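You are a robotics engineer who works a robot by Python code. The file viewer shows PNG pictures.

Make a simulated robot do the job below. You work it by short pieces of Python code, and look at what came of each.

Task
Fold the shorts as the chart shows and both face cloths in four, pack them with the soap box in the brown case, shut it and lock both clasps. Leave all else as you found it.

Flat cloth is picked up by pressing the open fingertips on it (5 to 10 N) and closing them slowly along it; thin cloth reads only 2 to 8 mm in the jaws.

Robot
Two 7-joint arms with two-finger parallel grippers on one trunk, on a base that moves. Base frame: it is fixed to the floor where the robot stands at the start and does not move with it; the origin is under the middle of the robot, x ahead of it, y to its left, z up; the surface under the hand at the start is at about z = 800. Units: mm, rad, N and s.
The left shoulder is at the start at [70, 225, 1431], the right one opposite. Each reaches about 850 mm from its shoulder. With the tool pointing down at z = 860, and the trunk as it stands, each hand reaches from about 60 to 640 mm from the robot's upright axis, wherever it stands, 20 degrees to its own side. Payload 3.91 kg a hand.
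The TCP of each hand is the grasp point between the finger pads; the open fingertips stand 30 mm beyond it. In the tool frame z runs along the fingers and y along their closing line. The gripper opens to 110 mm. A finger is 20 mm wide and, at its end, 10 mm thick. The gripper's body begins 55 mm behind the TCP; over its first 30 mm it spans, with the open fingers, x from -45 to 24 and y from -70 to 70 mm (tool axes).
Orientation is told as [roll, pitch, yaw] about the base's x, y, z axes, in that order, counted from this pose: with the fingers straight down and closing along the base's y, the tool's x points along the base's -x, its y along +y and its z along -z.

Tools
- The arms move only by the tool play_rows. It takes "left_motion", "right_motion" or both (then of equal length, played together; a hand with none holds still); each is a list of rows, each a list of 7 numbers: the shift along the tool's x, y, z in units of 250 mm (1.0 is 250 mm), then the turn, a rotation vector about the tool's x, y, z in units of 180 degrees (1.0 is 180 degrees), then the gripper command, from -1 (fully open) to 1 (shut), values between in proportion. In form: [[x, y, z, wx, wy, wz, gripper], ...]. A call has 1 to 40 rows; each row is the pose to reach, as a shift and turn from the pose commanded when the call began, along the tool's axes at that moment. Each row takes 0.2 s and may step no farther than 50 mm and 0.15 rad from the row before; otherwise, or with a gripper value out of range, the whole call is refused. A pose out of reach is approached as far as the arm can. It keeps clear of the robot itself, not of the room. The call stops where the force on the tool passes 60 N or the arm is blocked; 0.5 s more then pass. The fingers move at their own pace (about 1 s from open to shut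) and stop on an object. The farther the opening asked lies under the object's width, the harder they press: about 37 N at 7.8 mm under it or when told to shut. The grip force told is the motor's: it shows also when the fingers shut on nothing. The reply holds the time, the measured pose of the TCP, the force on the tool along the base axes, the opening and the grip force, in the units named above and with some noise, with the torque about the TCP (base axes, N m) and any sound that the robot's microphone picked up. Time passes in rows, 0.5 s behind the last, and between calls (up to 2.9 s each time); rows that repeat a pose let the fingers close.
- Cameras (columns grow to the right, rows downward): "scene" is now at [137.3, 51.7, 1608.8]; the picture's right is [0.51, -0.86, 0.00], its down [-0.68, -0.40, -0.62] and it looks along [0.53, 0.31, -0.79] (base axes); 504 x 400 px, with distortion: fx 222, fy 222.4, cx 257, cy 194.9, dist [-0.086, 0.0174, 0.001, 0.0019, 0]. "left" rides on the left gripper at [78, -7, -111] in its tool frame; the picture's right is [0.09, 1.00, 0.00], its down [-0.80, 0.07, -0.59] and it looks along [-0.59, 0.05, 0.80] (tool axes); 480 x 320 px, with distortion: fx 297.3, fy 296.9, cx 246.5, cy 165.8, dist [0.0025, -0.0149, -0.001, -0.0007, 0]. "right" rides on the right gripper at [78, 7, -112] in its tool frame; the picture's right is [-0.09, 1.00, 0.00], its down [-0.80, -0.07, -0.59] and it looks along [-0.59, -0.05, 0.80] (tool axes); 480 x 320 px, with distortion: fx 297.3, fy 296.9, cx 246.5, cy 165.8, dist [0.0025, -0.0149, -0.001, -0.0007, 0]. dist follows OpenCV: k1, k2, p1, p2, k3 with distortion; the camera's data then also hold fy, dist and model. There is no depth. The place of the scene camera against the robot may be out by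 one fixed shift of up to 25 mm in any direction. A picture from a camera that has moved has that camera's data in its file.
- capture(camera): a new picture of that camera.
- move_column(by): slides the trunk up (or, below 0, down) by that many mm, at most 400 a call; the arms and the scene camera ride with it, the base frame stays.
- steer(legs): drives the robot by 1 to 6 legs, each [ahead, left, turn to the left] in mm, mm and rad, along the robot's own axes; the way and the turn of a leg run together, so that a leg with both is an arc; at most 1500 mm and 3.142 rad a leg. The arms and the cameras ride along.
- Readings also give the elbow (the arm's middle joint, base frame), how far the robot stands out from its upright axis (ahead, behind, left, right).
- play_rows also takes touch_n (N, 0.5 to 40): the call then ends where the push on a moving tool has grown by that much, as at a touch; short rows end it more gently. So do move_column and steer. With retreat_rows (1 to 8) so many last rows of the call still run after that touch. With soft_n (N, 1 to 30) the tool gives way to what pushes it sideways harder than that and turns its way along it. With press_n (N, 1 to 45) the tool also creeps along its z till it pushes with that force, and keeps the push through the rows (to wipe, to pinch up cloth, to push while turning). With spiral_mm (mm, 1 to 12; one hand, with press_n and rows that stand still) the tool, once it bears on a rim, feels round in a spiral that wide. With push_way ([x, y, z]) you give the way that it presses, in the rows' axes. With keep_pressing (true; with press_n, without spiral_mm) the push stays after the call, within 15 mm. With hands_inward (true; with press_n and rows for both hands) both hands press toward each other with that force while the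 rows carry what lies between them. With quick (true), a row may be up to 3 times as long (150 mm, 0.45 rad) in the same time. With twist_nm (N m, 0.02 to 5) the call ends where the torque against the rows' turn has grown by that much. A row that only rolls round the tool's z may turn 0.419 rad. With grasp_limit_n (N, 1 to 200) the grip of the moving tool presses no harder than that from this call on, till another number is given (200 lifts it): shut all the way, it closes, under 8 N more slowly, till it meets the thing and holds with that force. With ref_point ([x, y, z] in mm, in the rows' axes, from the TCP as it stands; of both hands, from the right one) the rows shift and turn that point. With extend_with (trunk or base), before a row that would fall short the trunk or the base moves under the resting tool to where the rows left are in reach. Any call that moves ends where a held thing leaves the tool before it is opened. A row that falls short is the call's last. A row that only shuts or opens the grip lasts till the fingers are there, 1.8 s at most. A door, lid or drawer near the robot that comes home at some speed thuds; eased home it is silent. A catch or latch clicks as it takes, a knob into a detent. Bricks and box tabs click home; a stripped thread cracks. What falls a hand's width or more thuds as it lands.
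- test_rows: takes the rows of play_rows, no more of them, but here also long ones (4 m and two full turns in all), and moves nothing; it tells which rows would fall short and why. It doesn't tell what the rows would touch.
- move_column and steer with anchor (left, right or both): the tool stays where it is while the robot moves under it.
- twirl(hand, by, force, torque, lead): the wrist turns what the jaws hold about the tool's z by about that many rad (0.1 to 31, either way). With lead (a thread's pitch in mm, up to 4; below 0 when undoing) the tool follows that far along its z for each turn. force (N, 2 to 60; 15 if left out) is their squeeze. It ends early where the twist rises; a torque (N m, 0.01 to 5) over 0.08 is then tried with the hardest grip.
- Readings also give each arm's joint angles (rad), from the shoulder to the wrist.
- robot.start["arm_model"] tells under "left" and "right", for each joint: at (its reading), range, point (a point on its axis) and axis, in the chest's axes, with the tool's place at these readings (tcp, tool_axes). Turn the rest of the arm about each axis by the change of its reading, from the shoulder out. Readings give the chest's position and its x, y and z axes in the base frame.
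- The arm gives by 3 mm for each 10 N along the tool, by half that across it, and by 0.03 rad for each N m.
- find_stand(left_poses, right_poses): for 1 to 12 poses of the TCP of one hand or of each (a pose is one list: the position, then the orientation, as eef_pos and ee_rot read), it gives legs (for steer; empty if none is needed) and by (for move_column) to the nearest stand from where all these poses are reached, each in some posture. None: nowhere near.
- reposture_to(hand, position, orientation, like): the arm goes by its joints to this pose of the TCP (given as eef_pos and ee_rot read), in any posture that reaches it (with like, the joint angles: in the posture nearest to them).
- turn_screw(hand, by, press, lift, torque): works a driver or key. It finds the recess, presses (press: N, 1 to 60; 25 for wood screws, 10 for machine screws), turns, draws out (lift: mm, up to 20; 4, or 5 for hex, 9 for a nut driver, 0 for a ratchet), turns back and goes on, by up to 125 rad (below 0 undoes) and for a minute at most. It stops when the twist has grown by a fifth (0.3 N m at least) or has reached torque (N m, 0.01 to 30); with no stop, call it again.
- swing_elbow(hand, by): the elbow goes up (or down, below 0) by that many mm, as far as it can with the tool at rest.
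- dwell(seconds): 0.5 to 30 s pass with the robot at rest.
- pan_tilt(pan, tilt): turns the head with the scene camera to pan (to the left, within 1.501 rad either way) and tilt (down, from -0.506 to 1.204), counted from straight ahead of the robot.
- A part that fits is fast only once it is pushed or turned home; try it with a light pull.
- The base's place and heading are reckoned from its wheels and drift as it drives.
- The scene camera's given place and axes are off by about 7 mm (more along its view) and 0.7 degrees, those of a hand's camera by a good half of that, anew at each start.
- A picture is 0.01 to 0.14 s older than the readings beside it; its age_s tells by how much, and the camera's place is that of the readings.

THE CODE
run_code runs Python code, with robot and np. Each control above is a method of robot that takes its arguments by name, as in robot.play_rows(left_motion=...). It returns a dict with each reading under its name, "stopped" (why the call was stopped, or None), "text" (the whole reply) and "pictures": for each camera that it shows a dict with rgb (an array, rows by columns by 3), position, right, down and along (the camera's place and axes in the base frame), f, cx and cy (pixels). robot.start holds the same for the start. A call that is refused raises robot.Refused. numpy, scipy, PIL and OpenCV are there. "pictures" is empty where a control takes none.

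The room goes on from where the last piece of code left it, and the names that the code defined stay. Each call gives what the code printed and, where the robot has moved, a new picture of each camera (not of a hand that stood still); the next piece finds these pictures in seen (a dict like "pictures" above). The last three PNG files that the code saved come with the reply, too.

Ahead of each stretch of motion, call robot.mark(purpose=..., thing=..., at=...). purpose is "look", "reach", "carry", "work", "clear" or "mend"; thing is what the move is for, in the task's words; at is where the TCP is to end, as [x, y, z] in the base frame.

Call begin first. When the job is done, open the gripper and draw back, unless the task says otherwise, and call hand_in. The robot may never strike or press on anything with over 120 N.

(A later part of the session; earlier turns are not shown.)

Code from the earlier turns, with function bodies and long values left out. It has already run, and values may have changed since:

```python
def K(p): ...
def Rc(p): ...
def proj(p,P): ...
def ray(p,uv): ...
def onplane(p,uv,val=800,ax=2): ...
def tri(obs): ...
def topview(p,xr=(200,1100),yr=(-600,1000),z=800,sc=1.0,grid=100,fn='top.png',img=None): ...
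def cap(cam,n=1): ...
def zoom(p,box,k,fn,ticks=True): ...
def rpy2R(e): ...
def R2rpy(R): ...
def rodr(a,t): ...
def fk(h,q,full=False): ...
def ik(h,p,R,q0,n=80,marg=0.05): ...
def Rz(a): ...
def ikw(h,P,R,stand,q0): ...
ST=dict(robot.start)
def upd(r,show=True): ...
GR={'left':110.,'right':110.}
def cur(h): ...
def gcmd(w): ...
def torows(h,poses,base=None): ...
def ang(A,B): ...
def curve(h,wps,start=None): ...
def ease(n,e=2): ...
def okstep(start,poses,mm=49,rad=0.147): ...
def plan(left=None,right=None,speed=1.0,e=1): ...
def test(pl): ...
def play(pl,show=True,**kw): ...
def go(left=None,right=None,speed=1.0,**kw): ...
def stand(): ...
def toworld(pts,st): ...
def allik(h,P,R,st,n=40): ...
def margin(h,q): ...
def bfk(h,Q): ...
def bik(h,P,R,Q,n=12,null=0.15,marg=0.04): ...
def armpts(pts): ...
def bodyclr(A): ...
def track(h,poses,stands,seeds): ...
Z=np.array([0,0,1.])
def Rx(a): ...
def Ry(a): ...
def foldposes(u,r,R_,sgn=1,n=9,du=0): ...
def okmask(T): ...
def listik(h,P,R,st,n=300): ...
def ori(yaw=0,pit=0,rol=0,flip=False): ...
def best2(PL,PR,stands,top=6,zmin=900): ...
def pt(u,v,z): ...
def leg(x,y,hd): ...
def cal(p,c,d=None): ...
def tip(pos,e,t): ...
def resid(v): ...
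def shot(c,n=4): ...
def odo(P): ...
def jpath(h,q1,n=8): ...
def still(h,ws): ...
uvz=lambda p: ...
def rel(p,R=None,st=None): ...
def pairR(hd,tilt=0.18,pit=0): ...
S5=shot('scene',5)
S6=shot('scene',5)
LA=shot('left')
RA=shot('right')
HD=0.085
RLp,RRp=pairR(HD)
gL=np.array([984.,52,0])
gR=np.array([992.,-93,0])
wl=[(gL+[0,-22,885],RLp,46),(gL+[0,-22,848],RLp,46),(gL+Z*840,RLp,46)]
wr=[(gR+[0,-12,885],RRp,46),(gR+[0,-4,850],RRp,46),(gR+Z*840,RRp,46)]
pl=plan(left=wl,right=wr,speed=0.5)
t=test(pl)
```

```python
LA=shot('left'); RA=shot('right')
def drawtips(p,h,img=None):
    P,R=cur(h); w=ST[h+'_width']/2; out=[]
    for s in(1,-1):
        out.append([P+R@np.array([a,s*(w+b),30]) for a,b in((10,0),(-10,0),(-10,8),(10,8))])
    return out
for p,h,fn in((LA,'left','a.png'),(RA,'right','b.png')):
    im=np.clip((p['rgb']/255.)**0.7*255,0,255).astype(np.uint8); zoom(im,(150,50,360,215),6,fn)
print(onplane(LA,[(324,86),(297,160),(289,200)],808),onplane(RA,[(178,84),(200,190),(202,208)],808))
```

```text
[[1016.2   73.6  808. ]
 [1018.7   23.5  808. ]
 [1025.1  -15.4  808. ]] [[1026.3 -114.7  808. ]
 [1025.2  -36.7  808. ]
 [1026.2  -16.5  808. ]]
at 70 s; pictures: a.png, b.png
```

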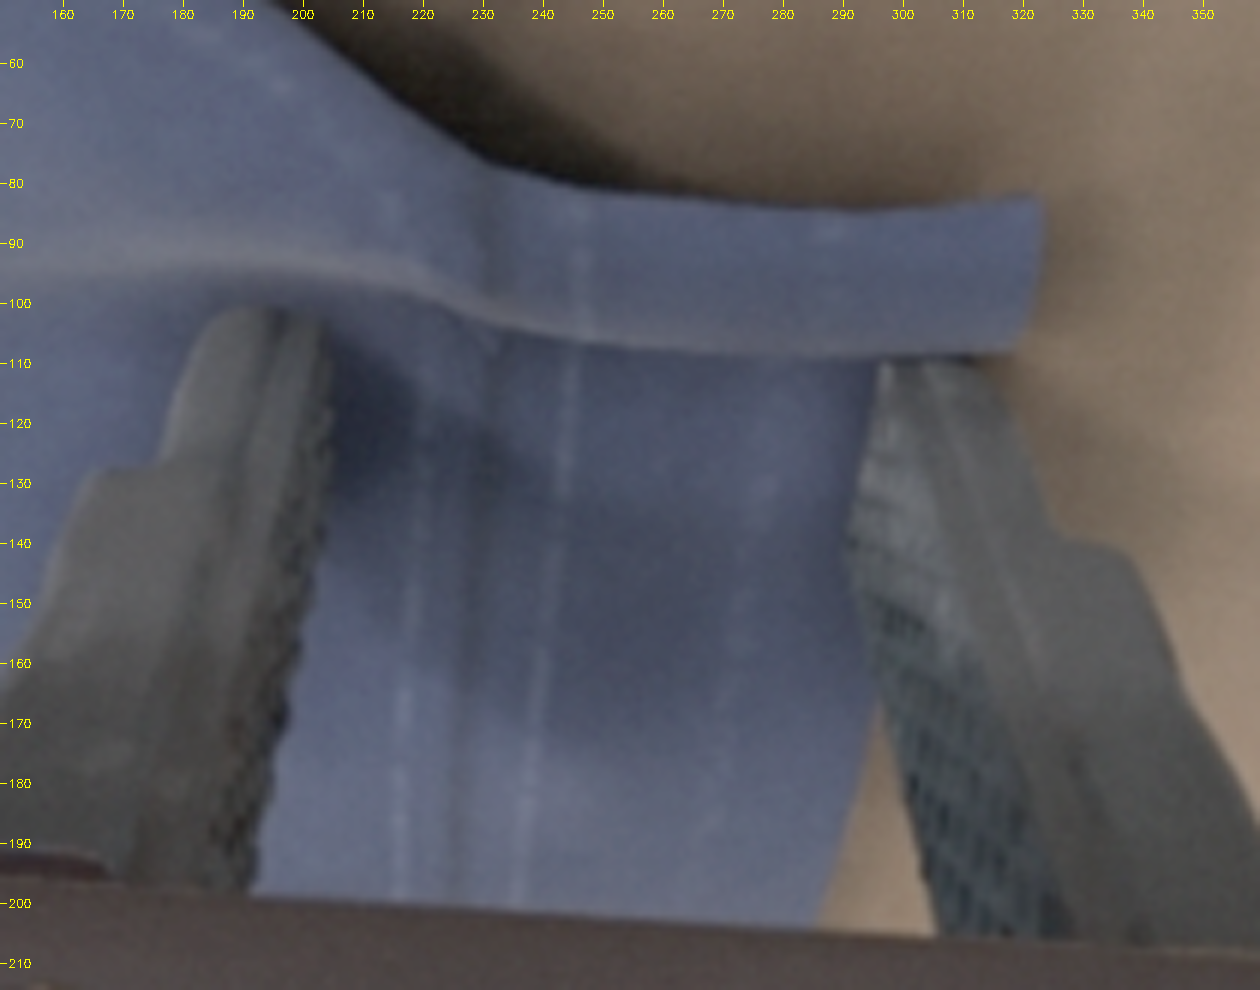

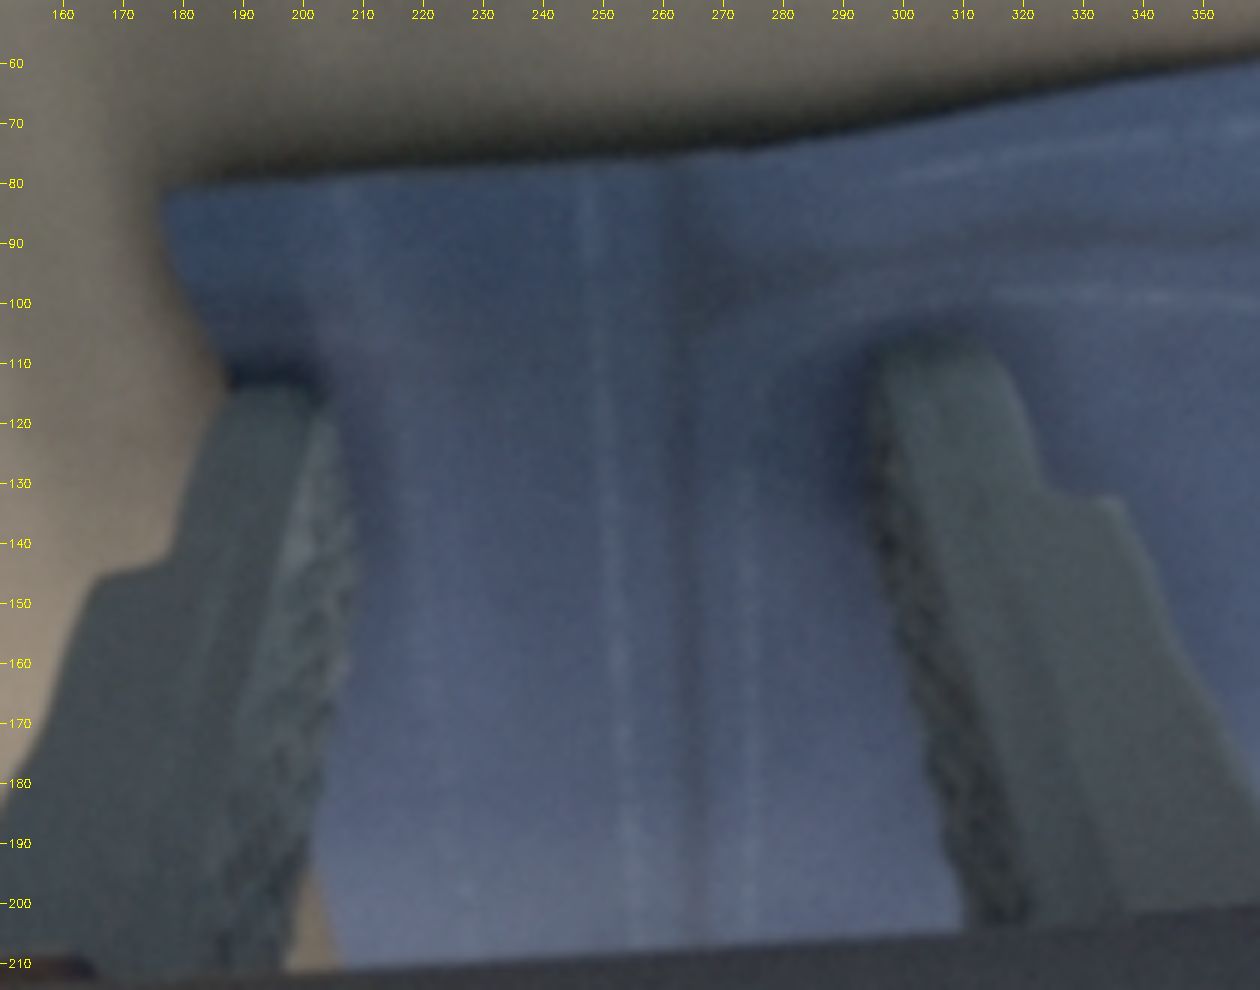

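```python
ws=[36,26,16,0]
r=upd(robot.play_rows(left_motion=still('left',ws),right_motion=still('right',ws),press_n=8)); GR['left']=GR['right']=0
LA=shot('left'); RA=shot('right'); S6=shot('scene',4)
def gam(p,g=0.7): return np.clip((p['rgb']/255.)**g*255,0,255).astype(np.uint8)
zoom(gam(LA),(150,30,360,215),5,'a.png'); zoom(gam(RA),(150,30,360,215),5,'b.png')
topview(S6,fn='c.png',sc=1.6,yr=(-250,350),xr=(480,1100),z=808,grid=50)
```

```text
t 72.9 stopped: None | base [352.6, -30.7, 0.077] chest z 1292.3
   left [986.9, 49.6, 836.5] [0.007, -0.178, -1.483] F [-0.7, 1.8, 6.9] w 9.9 35.3 elb [686.0, 141.0, 1199.0]
   right [993.4, -90.1, 836.2] [0.0, -0.183, 1.658] F [-1.9, 2.7, 10.4] w 10.6 35.1 elb [726.0, -206.0, 1208.0]
   > left joints allow a turn about the tool's z of: [4.014, -1.92]
   > right joints allow a turn about the tool's z of: [2.443, -4.014]
   > stops so far: 1
at 74 s; pictures: scene, right, left, a.png, b.png, c.png
```

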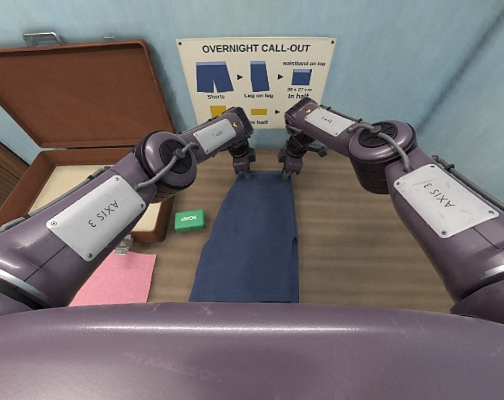

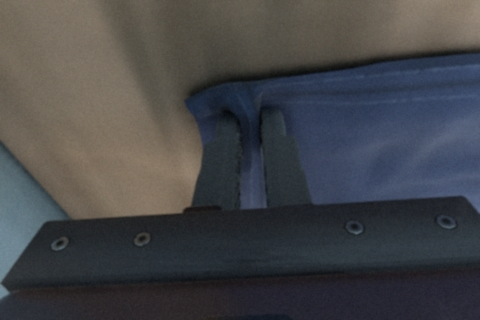

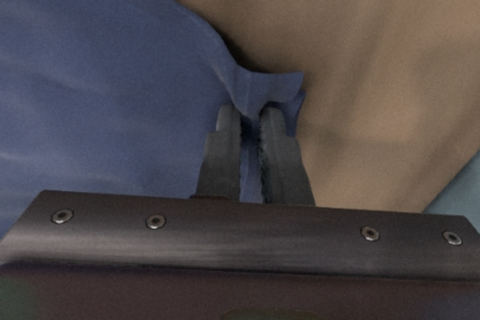

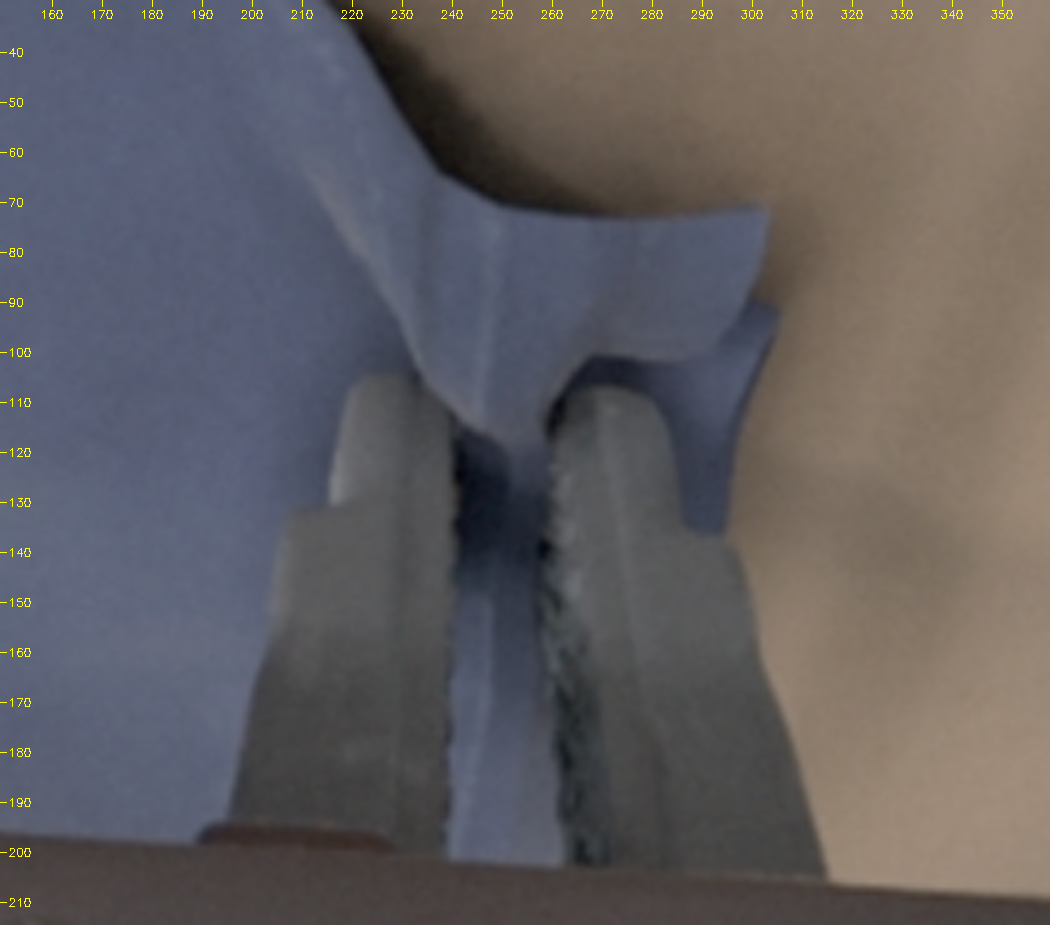

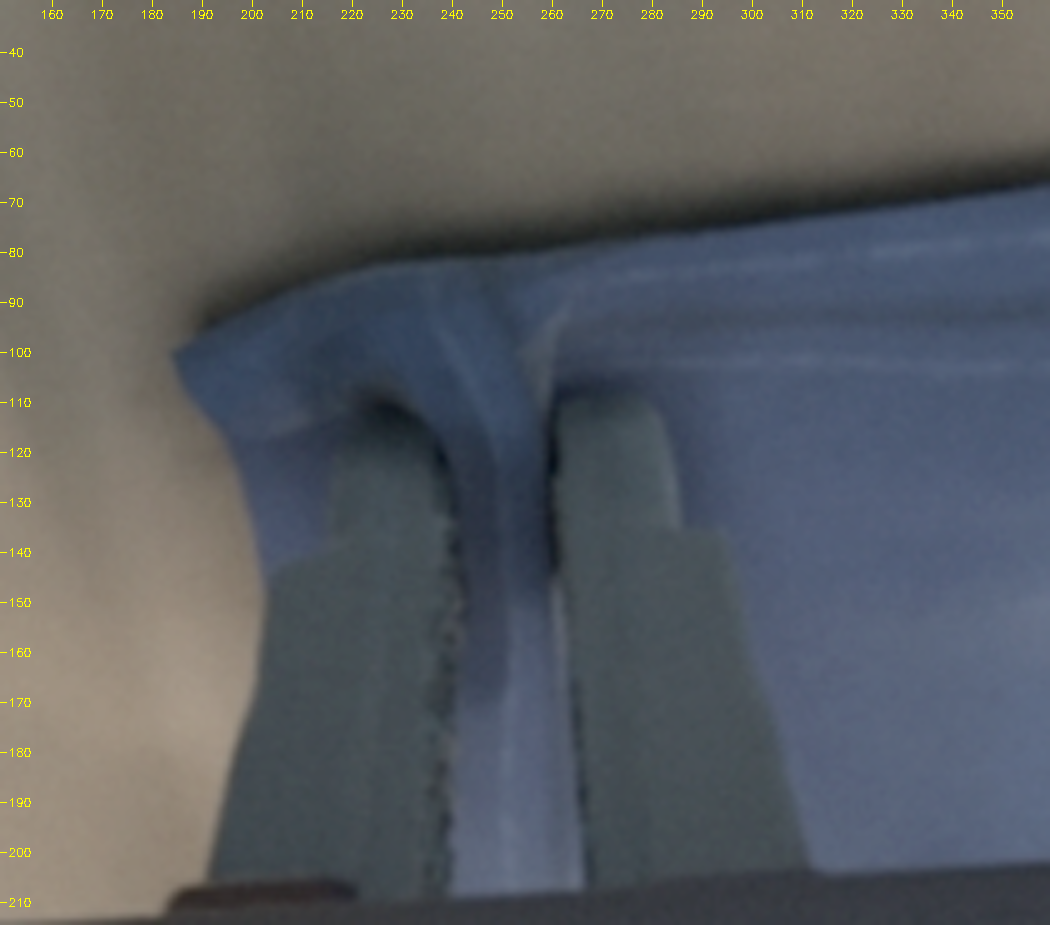

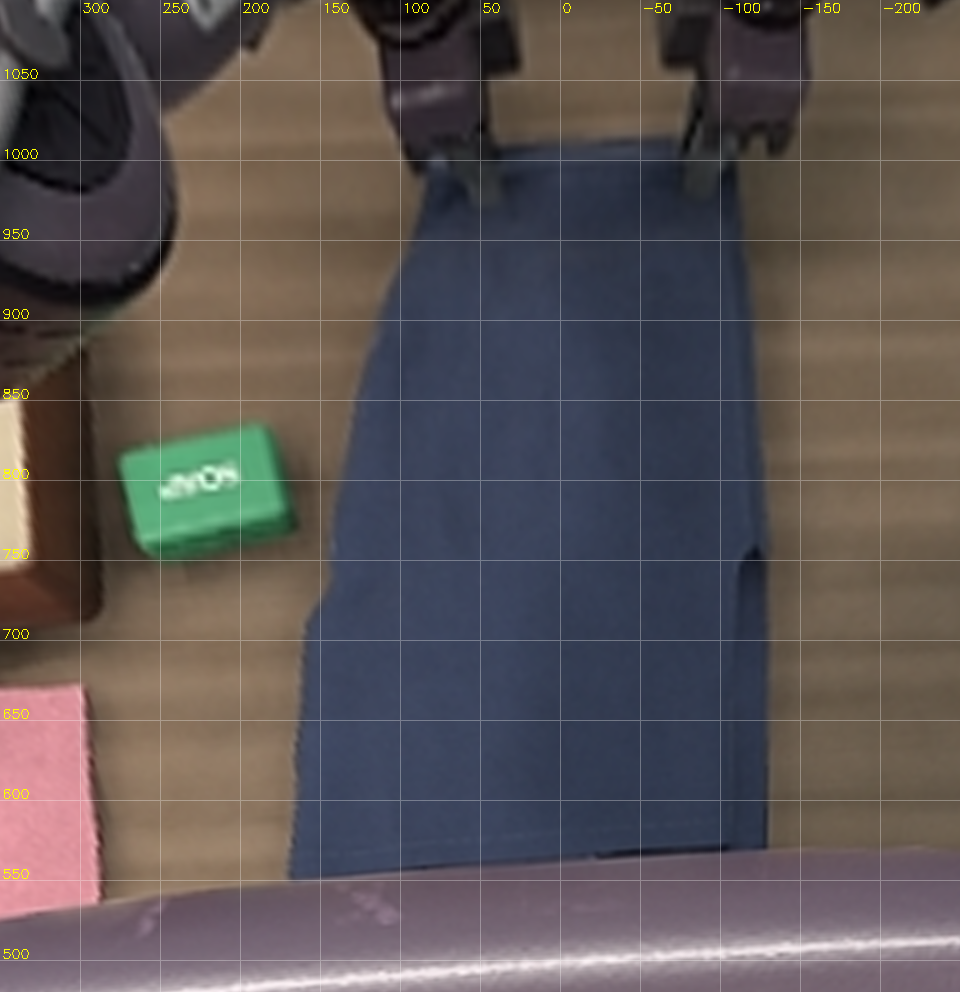

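```python
TH=0.07; U=np.array([np.cos(TH),np.sin(TH),0]); V=np.array([-np.sin(TH),np.cos(TH),0])
pL=cur('left')[0]; pR=cur('right')[0]
w=lambda p,R:[(p-U*18+Z*42,R,0),(p-U*50+Z*90,R,0),(p-U*92+Z*125,R,0)]
pl=plan(left=w(pL,RLp),right=w(pR,RRp),speed=0.5); t=test(pl)
if 'every row' in t['text']:
    robot.mark(purpose="work",thing="shorts, in half",at=[608,25,852])
    play(pl)
```

```text
test(7 rows): every row is in reach
t 76.2 stopped: None | base [352.6, -30.7, 0.077] chest z 1291.2
   left [892.2, 45.2, 958.7] [-0.005, -0.18, -1.491] F [2.0, 1.2, -1.8] w 9.6 34.1 elb [693.0, 289.0, 1316.0]
   right [899.2, -97.4, 958.5] [0.002, -0.18, 1.656] F [-0.9, 2.0, -0.5] w 10.1 33.1 elb [720.0, -360.0, 1287.0]
   > left joints allow a turn about the tool's z of: [4.538, -2.094]
   > right joints allow a turn about the tool's z of: [2.094, -4.363]
   > stops so far: 1
at 76 s; pictures: scene, right, left
```

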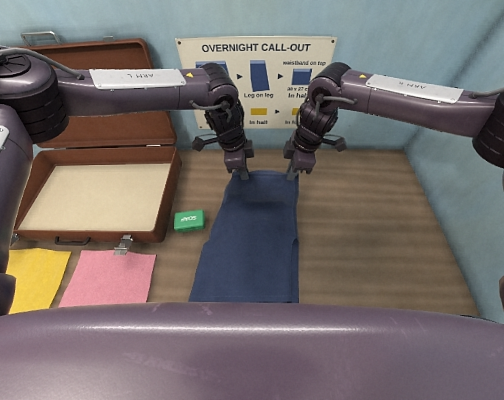

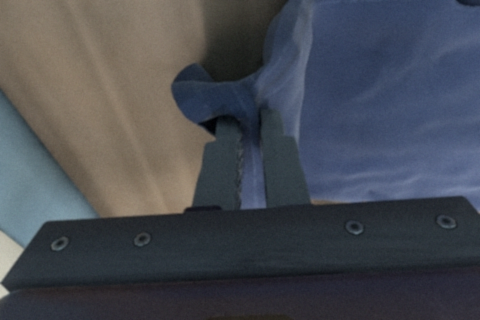

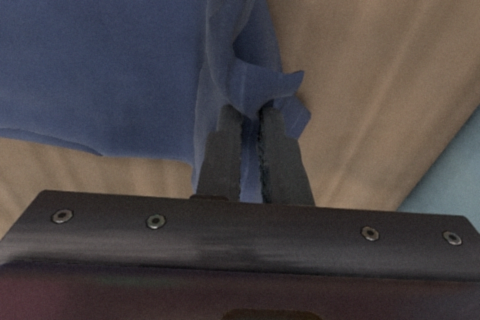

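```python
x,y,hd=ST['robot x, y, heading']
r=upd(robot.steer(legs=[leg(x-180*U[0],y-180*U[1],hd)]))
S6=shot('scene',4); LA=shot('left'); RA=shot('right')
topview(S6,fn='a.png',sc=1.6,yr=(-250,350),xr=(480,1000),z=808,grid=50)
```

```text
t 78.5 stopped: None | base [172.2, -40.9, 0.075] chest z 1291.2
   left [710.3, 34.3, 958.9] [-0.005, -0.178, -1.489] F [-0.3, 0.5, -2.5] w 9.6 35.0 elb [511.0, 277.1, 1316.0]
   right [717.5, -108.4, 958.7] [0.0, -0.18, 1.66] F [-0.7, 2.0, 0.9] w 10.1 32.9 elb [539.0, -371.0, 1287.0]
   > stops so far: 1
at 79 s; pictures: scene, right, left, a.png
```

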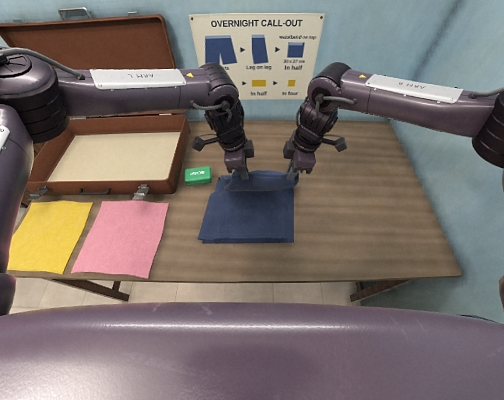

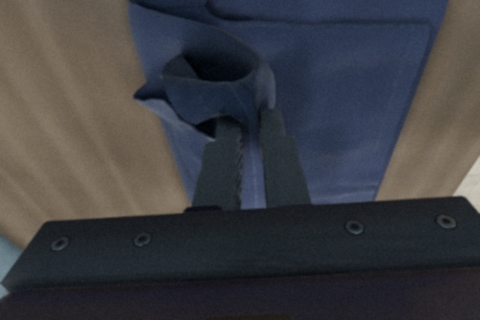

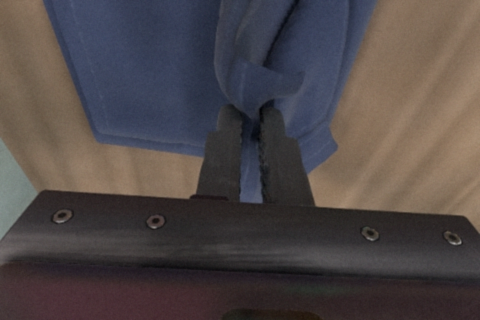

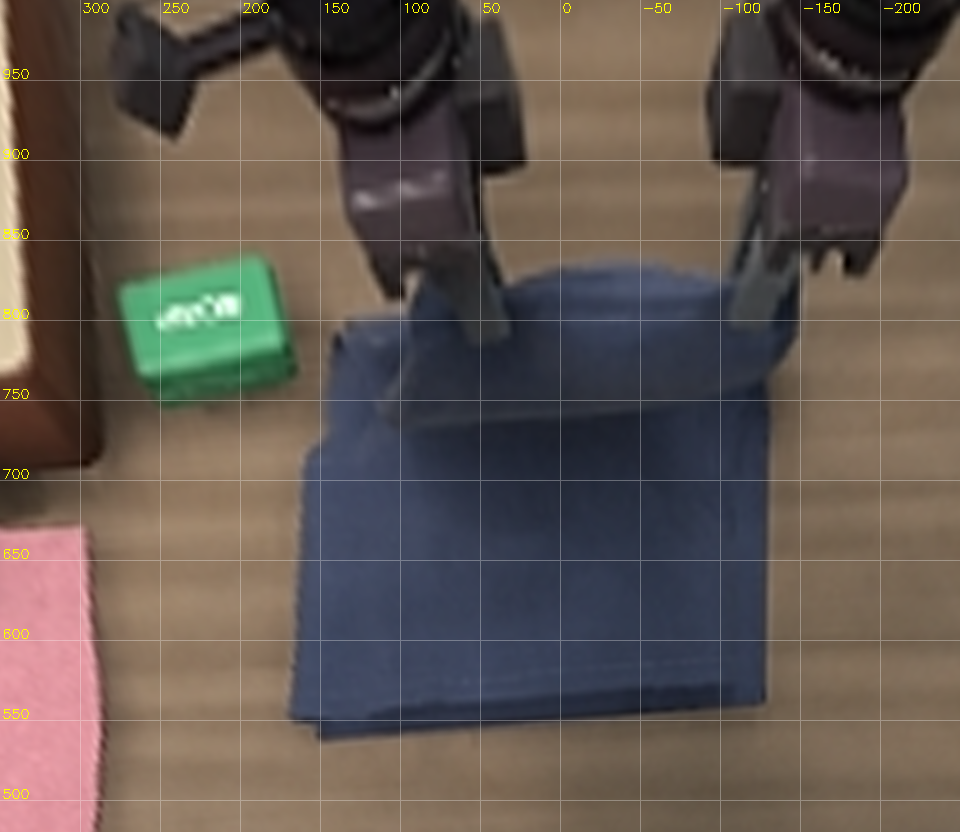

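```python
print(onplane(LA,[(97,141)],806),onplane(RA,[(432,25),(375,200)],808))
tL=np.array([617.,29,860]); tR=np.array([628.,-113,860])
w=lambda p,R:[(p+U*45+Z*55,R,0),(p,R,0)]
pl=plan(left=w(tL,RLp),right=w(tR,RRp),speed=0.45); t=test(pl)
if 'every row' in t['text']:
    play(pl)
    S6=shot('scene',4); topview(S6,fn='a.png',sc=1.6,yr=(-250,350),xr=(480,1000),z=812,grid=50)
```

```text
[[ 562.3 -126.1  806. ]] [[ 568.3 -108.4  808. ]
 [ 539.7  127.5  808. ]]
test(7 rows): every row is in reach
t 81.0 stopped: None | base [172.3, -40.9, 0.075] chest z 1291.2
   left [618.3, 28.5, 860.0] [-0.005, -0.178, -1.489] F [1.0, 0.0, -0.6] w 9.6 34.1 elb [503.0, 300.0, 1262.0]
   right [627.8, -112.9, 860.2] [0.0, -0.18, 1.66] F [0.8, 0.9, 1.2] w 10.1 32.9 elb [519.0, -400.0, 1234.0]
   > left joints allow a turn about the tool's z of: [4.538, -2.094]
   > right joints allow a turn about the tool's z of: [2.094, -4.363]
   > stops so far: 1
at 81 s; pictures: scene, right, left, a.png
```

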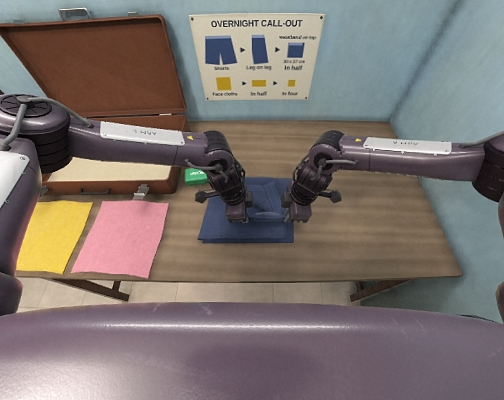

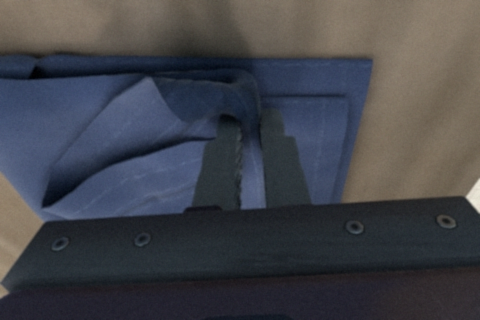

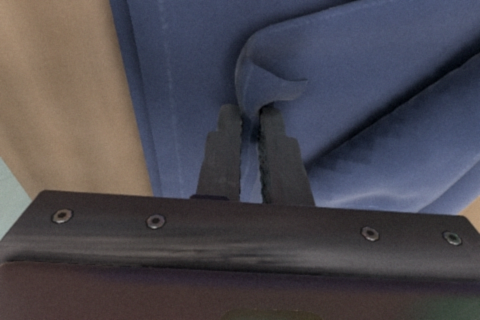

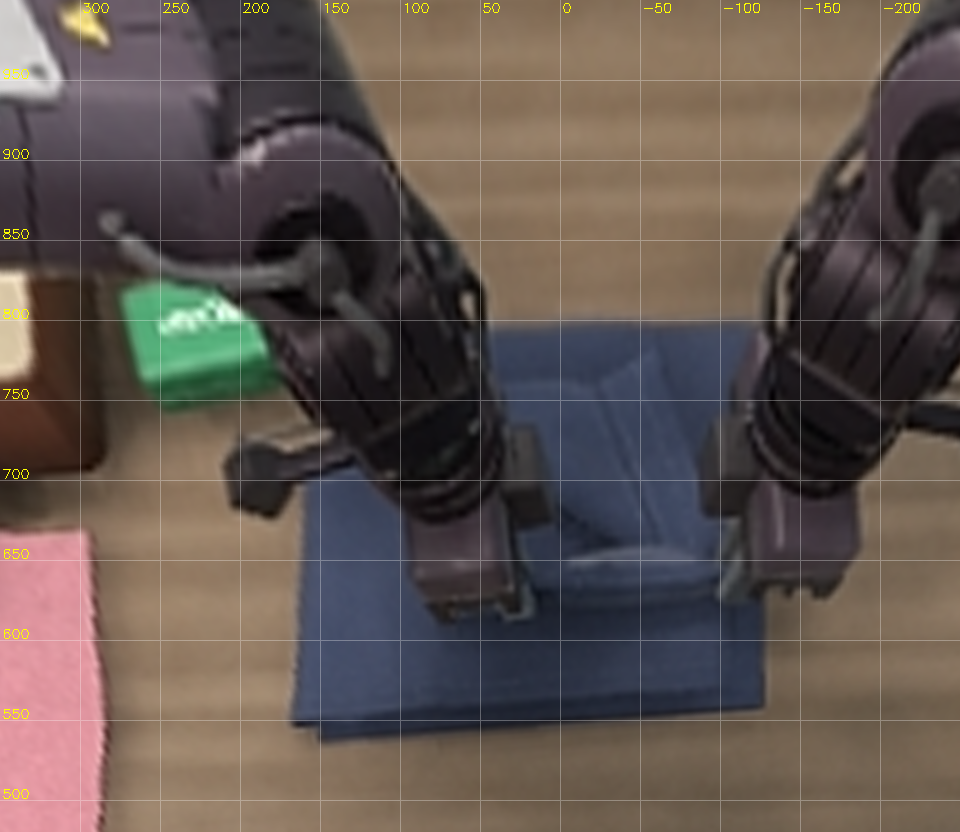

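```python
LA=shot('left'); RA=shot('right'); S6=shot('scene',8)
zoom(gam(LA),(0,0,480,220),3,'a.png'); zoom(gam(RA),(0,0,480,220),3,'b.png')
im=S6['rgb'].astype(float); im=np.clip((im-25)*2.2,0,255).astype(np.uint8)
zoom(im,(190,165,310,250),11,'c.png')
```

```text
at 81 s; pictures: a.png, b.png, c.png
```

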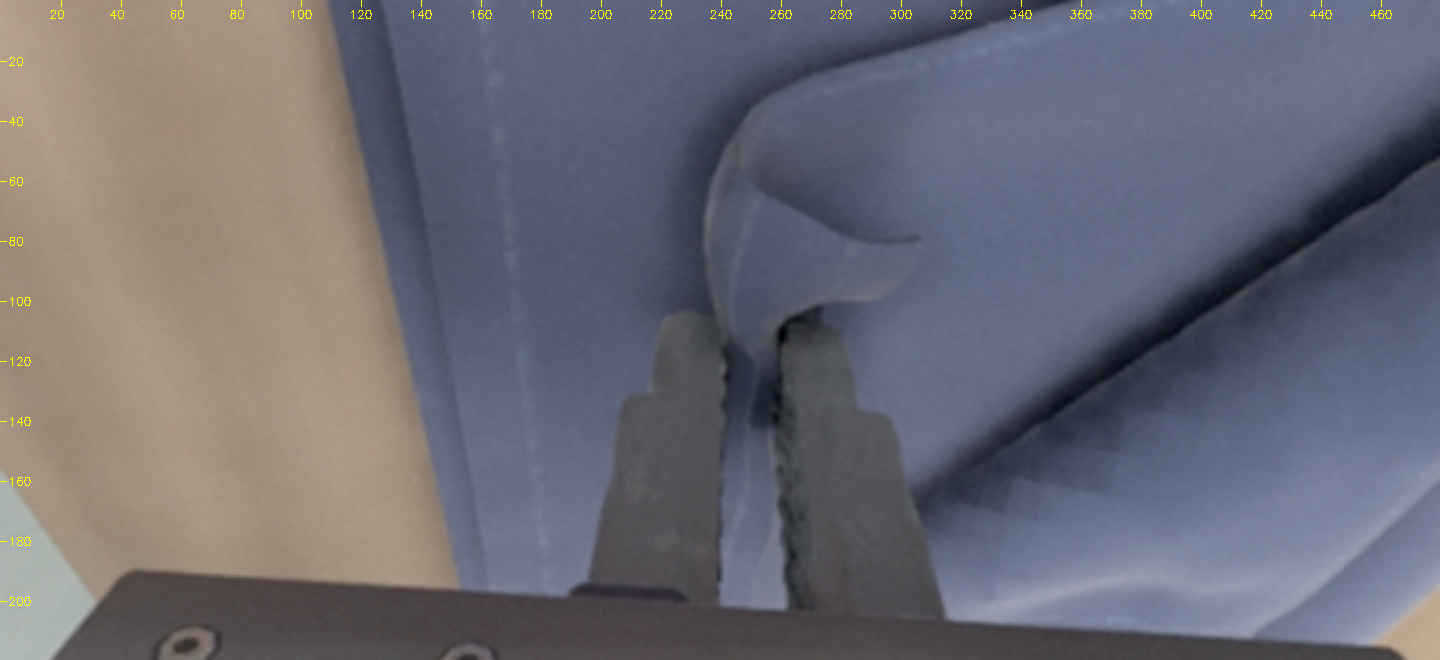

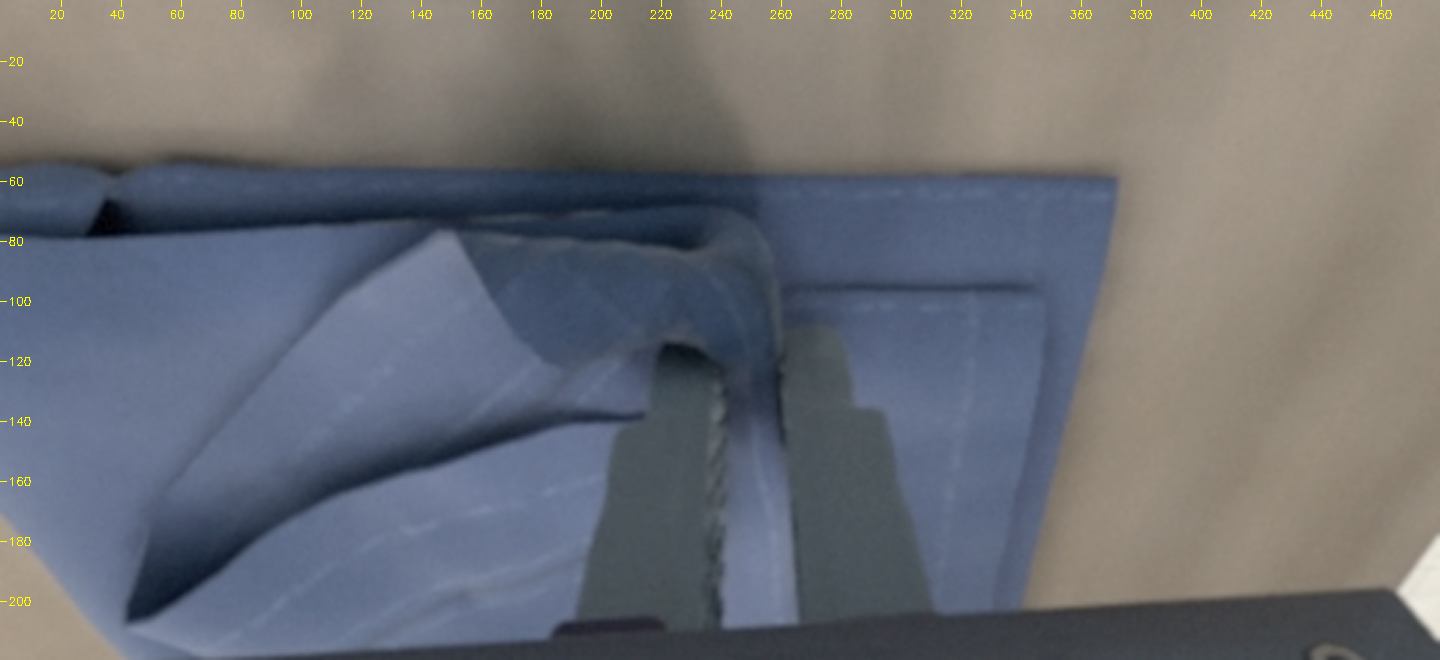

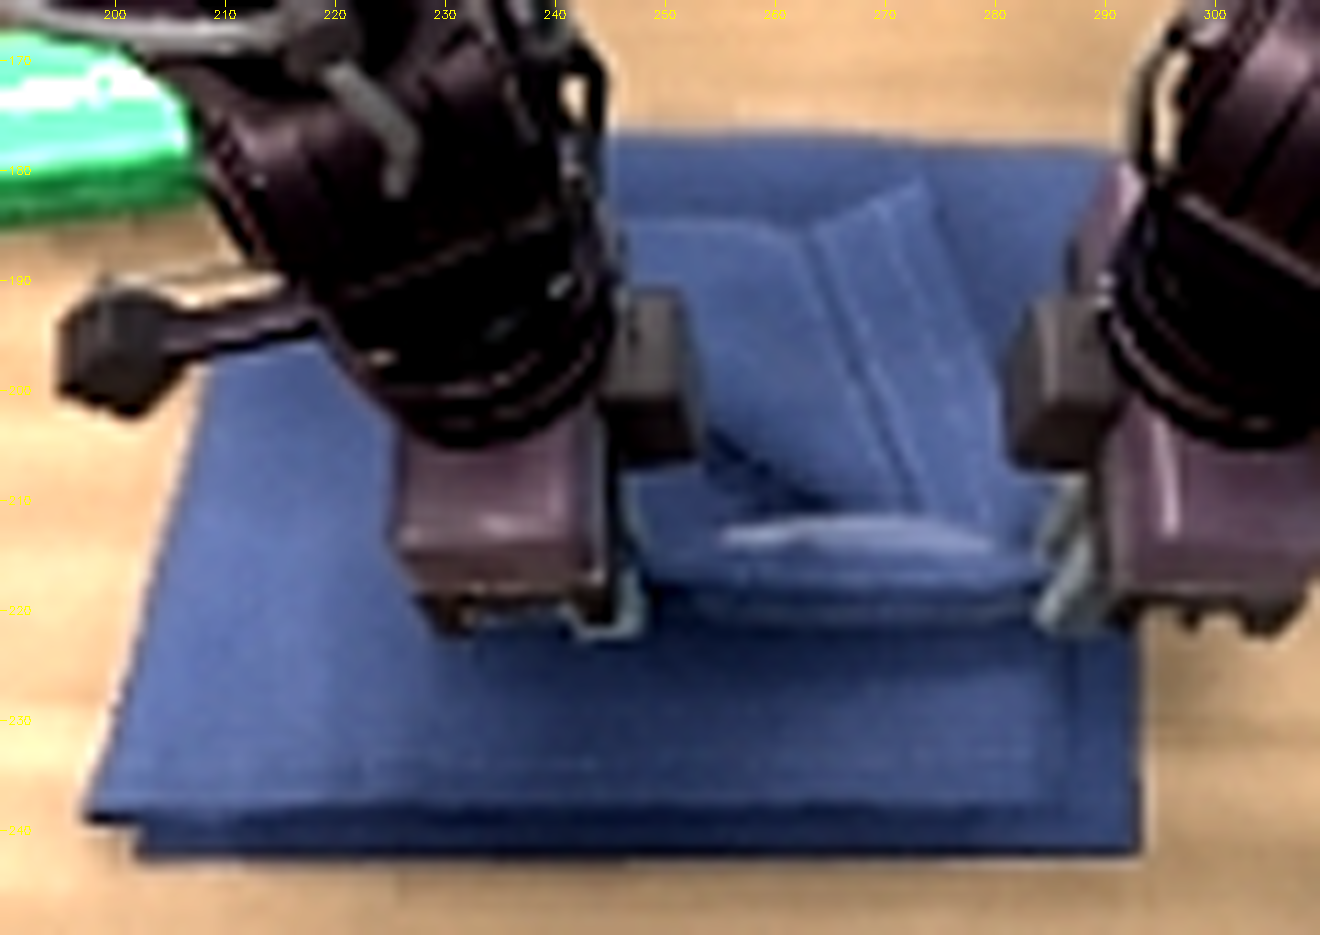

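```python
robot.mark(purpose="work",thing="waistband of the shorts, smoothing",at=[560,25,850])
r=upd(robot.play_rows(left_motion=still('left',[90]),right_motion=still('right',[90]))); GR['left']=GR['right']=90
def look3(box=(190,165,310,250),k=11):
    global LA,RA,S6
    LA=shot('left',3); RA=shot('right',3); S6=shot('scene',6)
    zoom(gam(LA),(0,0,480,220),3,'a.png'); zoom(gam(RA),(0,0,480,220),3,'b.png')
    im=np.clip((S6['rgb'].astype(float)-25)*2.2,0,255).astype(np.uint8); zoom(im,box,k,'c.png')
look3()
```

```text
t 83.1 stopped: None | base [172.3, -40.9, 0.075] chest z 1291.2
   left [618.3, 27.9, 859.9] [0.0, -0.176, -1.482] F [0.8, 3.7, -2.3] w 89.6 0.0 elb [503.0, 300.0, 1262.0]
   right [629.1, -113.2, 859.3] [0.003, -0.182, 1.655] F [-1.0, 0.5, 0.9] w 89.6 0.1 elb [520.0, -400.0, 1233.0]
   > left joints allow a turn about the tool's z of: [4.538, -2.094]
   > right joints allow a turn about the tool's z of: [2.094, -4.363]
   > stops so far: 1
at 83 s; pictures: scene, right, left, a.png, b.png, c.png
```

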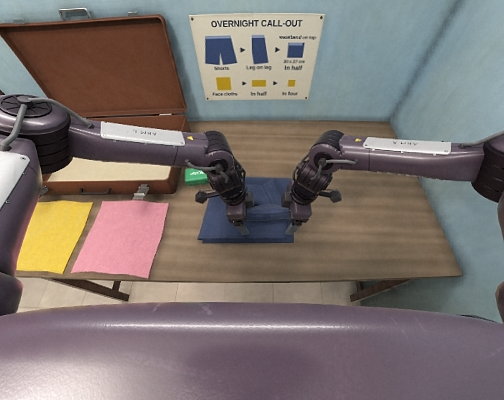

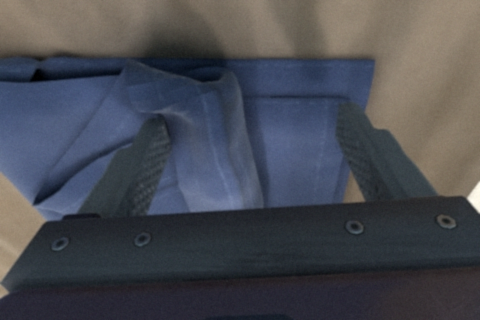

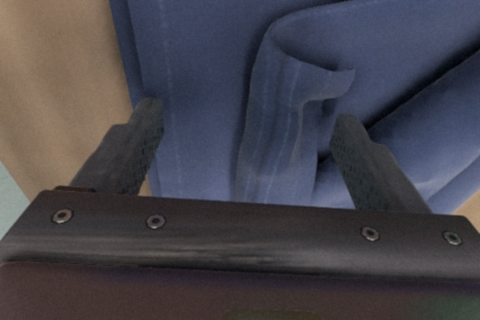

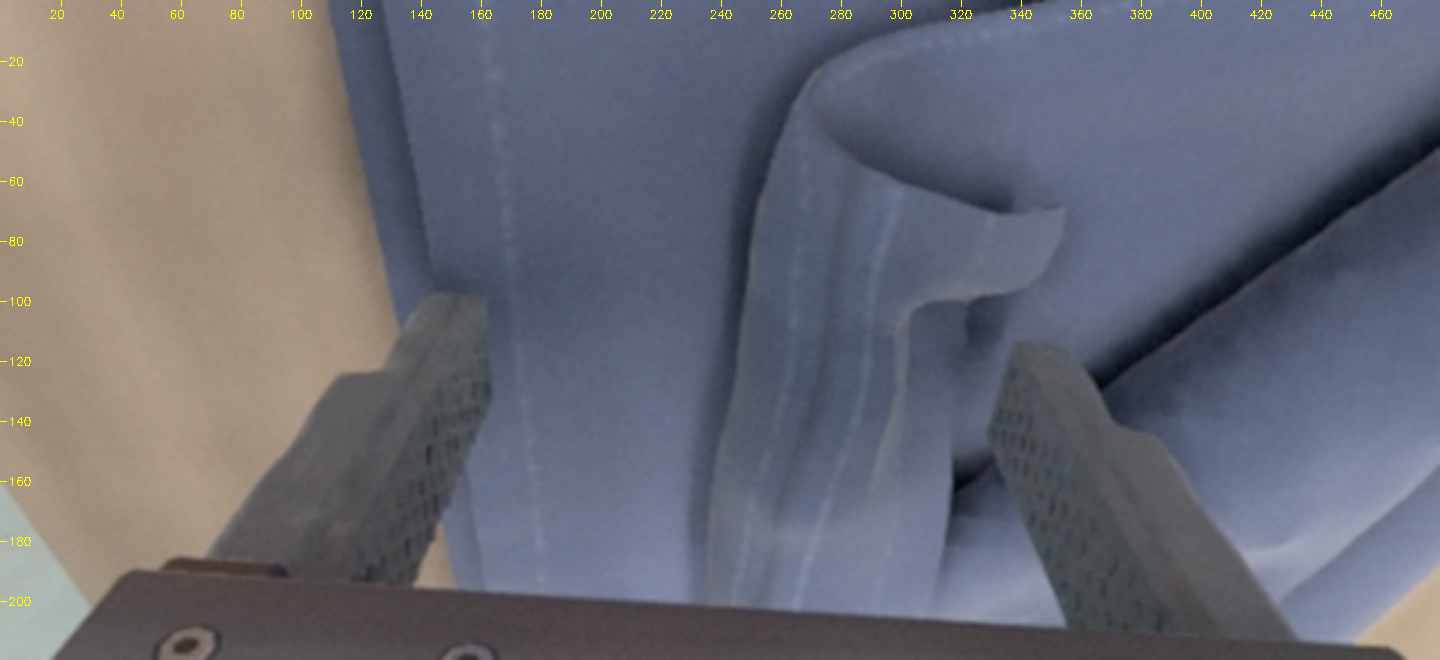

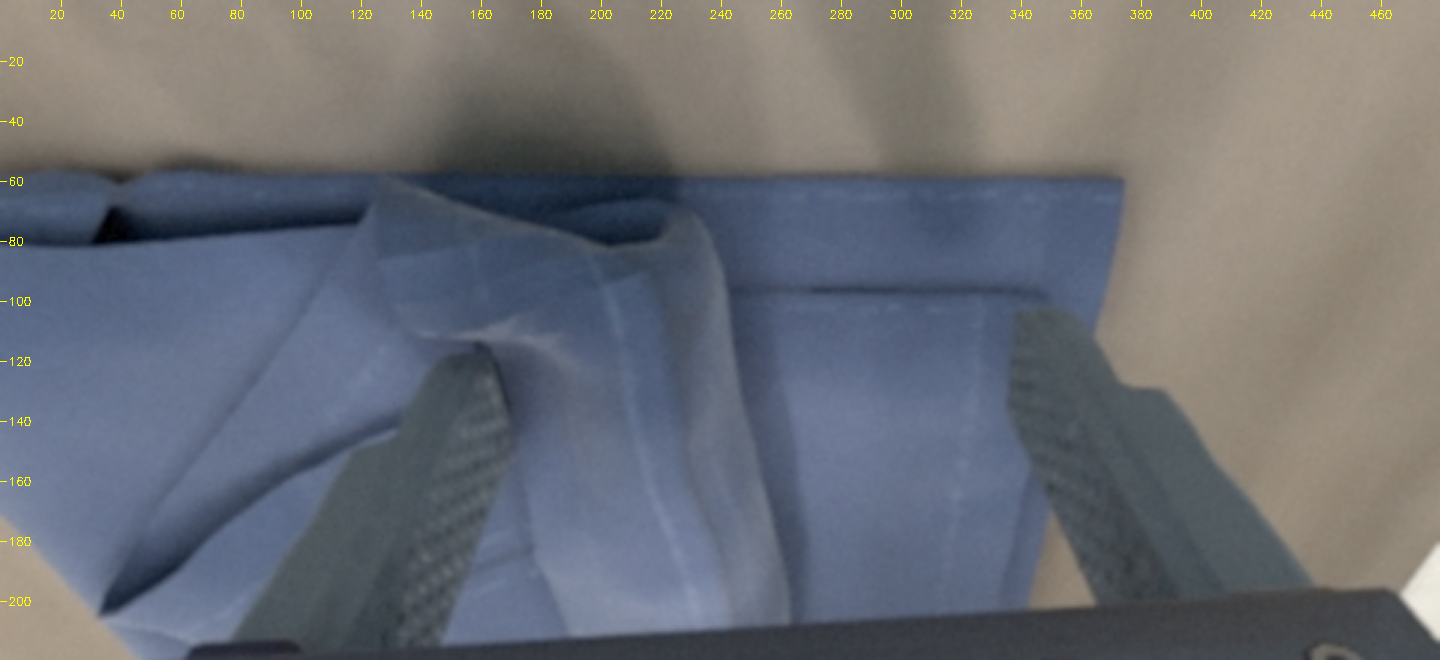

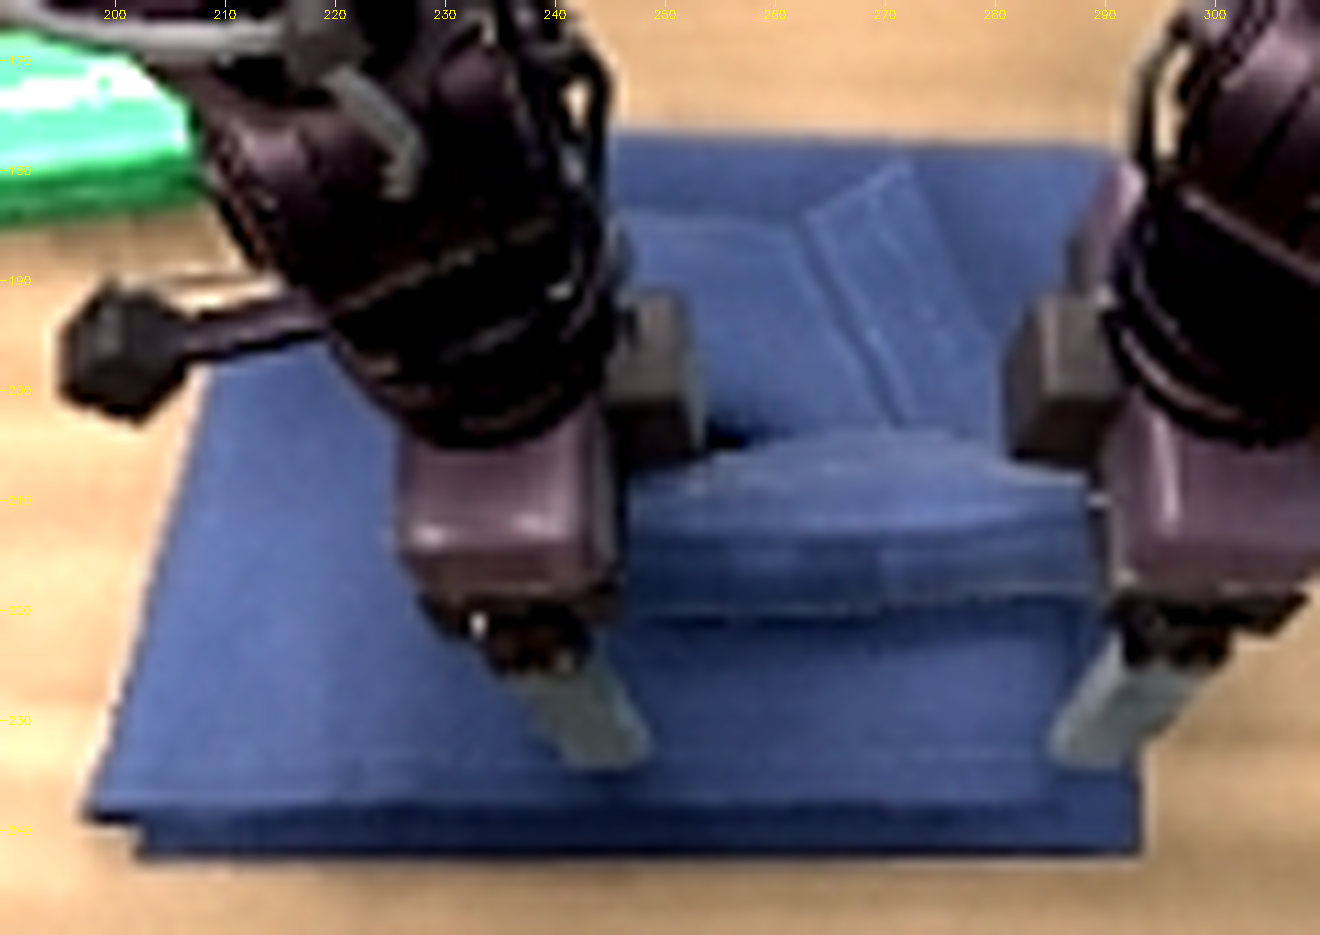

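```python
pL=cur('left')[0]; pR=cur('right')[0]
wl=[(np.r_[pL[:2]-U[:2]*3,846],RLp,90),(np.r_[pL[:2]-U[:2]*75,845],RLp,90)]
wr=[(np.r_[pR[:2]-U[:2]*3,847],RRp,90),(np.r_[pR[:2]-U[:2]*75,845],RRp,90)]
pl=plan(left=wl,right=wr,speed=0.25); t=test(pl)
play(pl); look3()
```

```text
test(11 rows): every row is in reach
t 85.9 stopped: None | base [172.3, -40.9, 0.075] chest z 1290.9
   left [544.0, 23.4, 845.6] [0.002, -0.185, -1.491] F [2.7, 0.0, -0.4] w 89.8 0.1 elb [494.0, 317.0, 1250.0]
   right [554.1, -118.2, 845.3] [0.002, -0.182, 1.655] F [0.4, 0.3, 2.0] w 89.6 0.7 elb [503.0, -423.0, 1222.0]
   > left joints allow a turn about the tool's z of: [4.538, -1.92]
   > right joints allow a turn about the tool's z of: [2.094, -4.363]
   > stops so far: 1
at 86 s; pictures: scene, right, left, a.png, b.png, c.png
```

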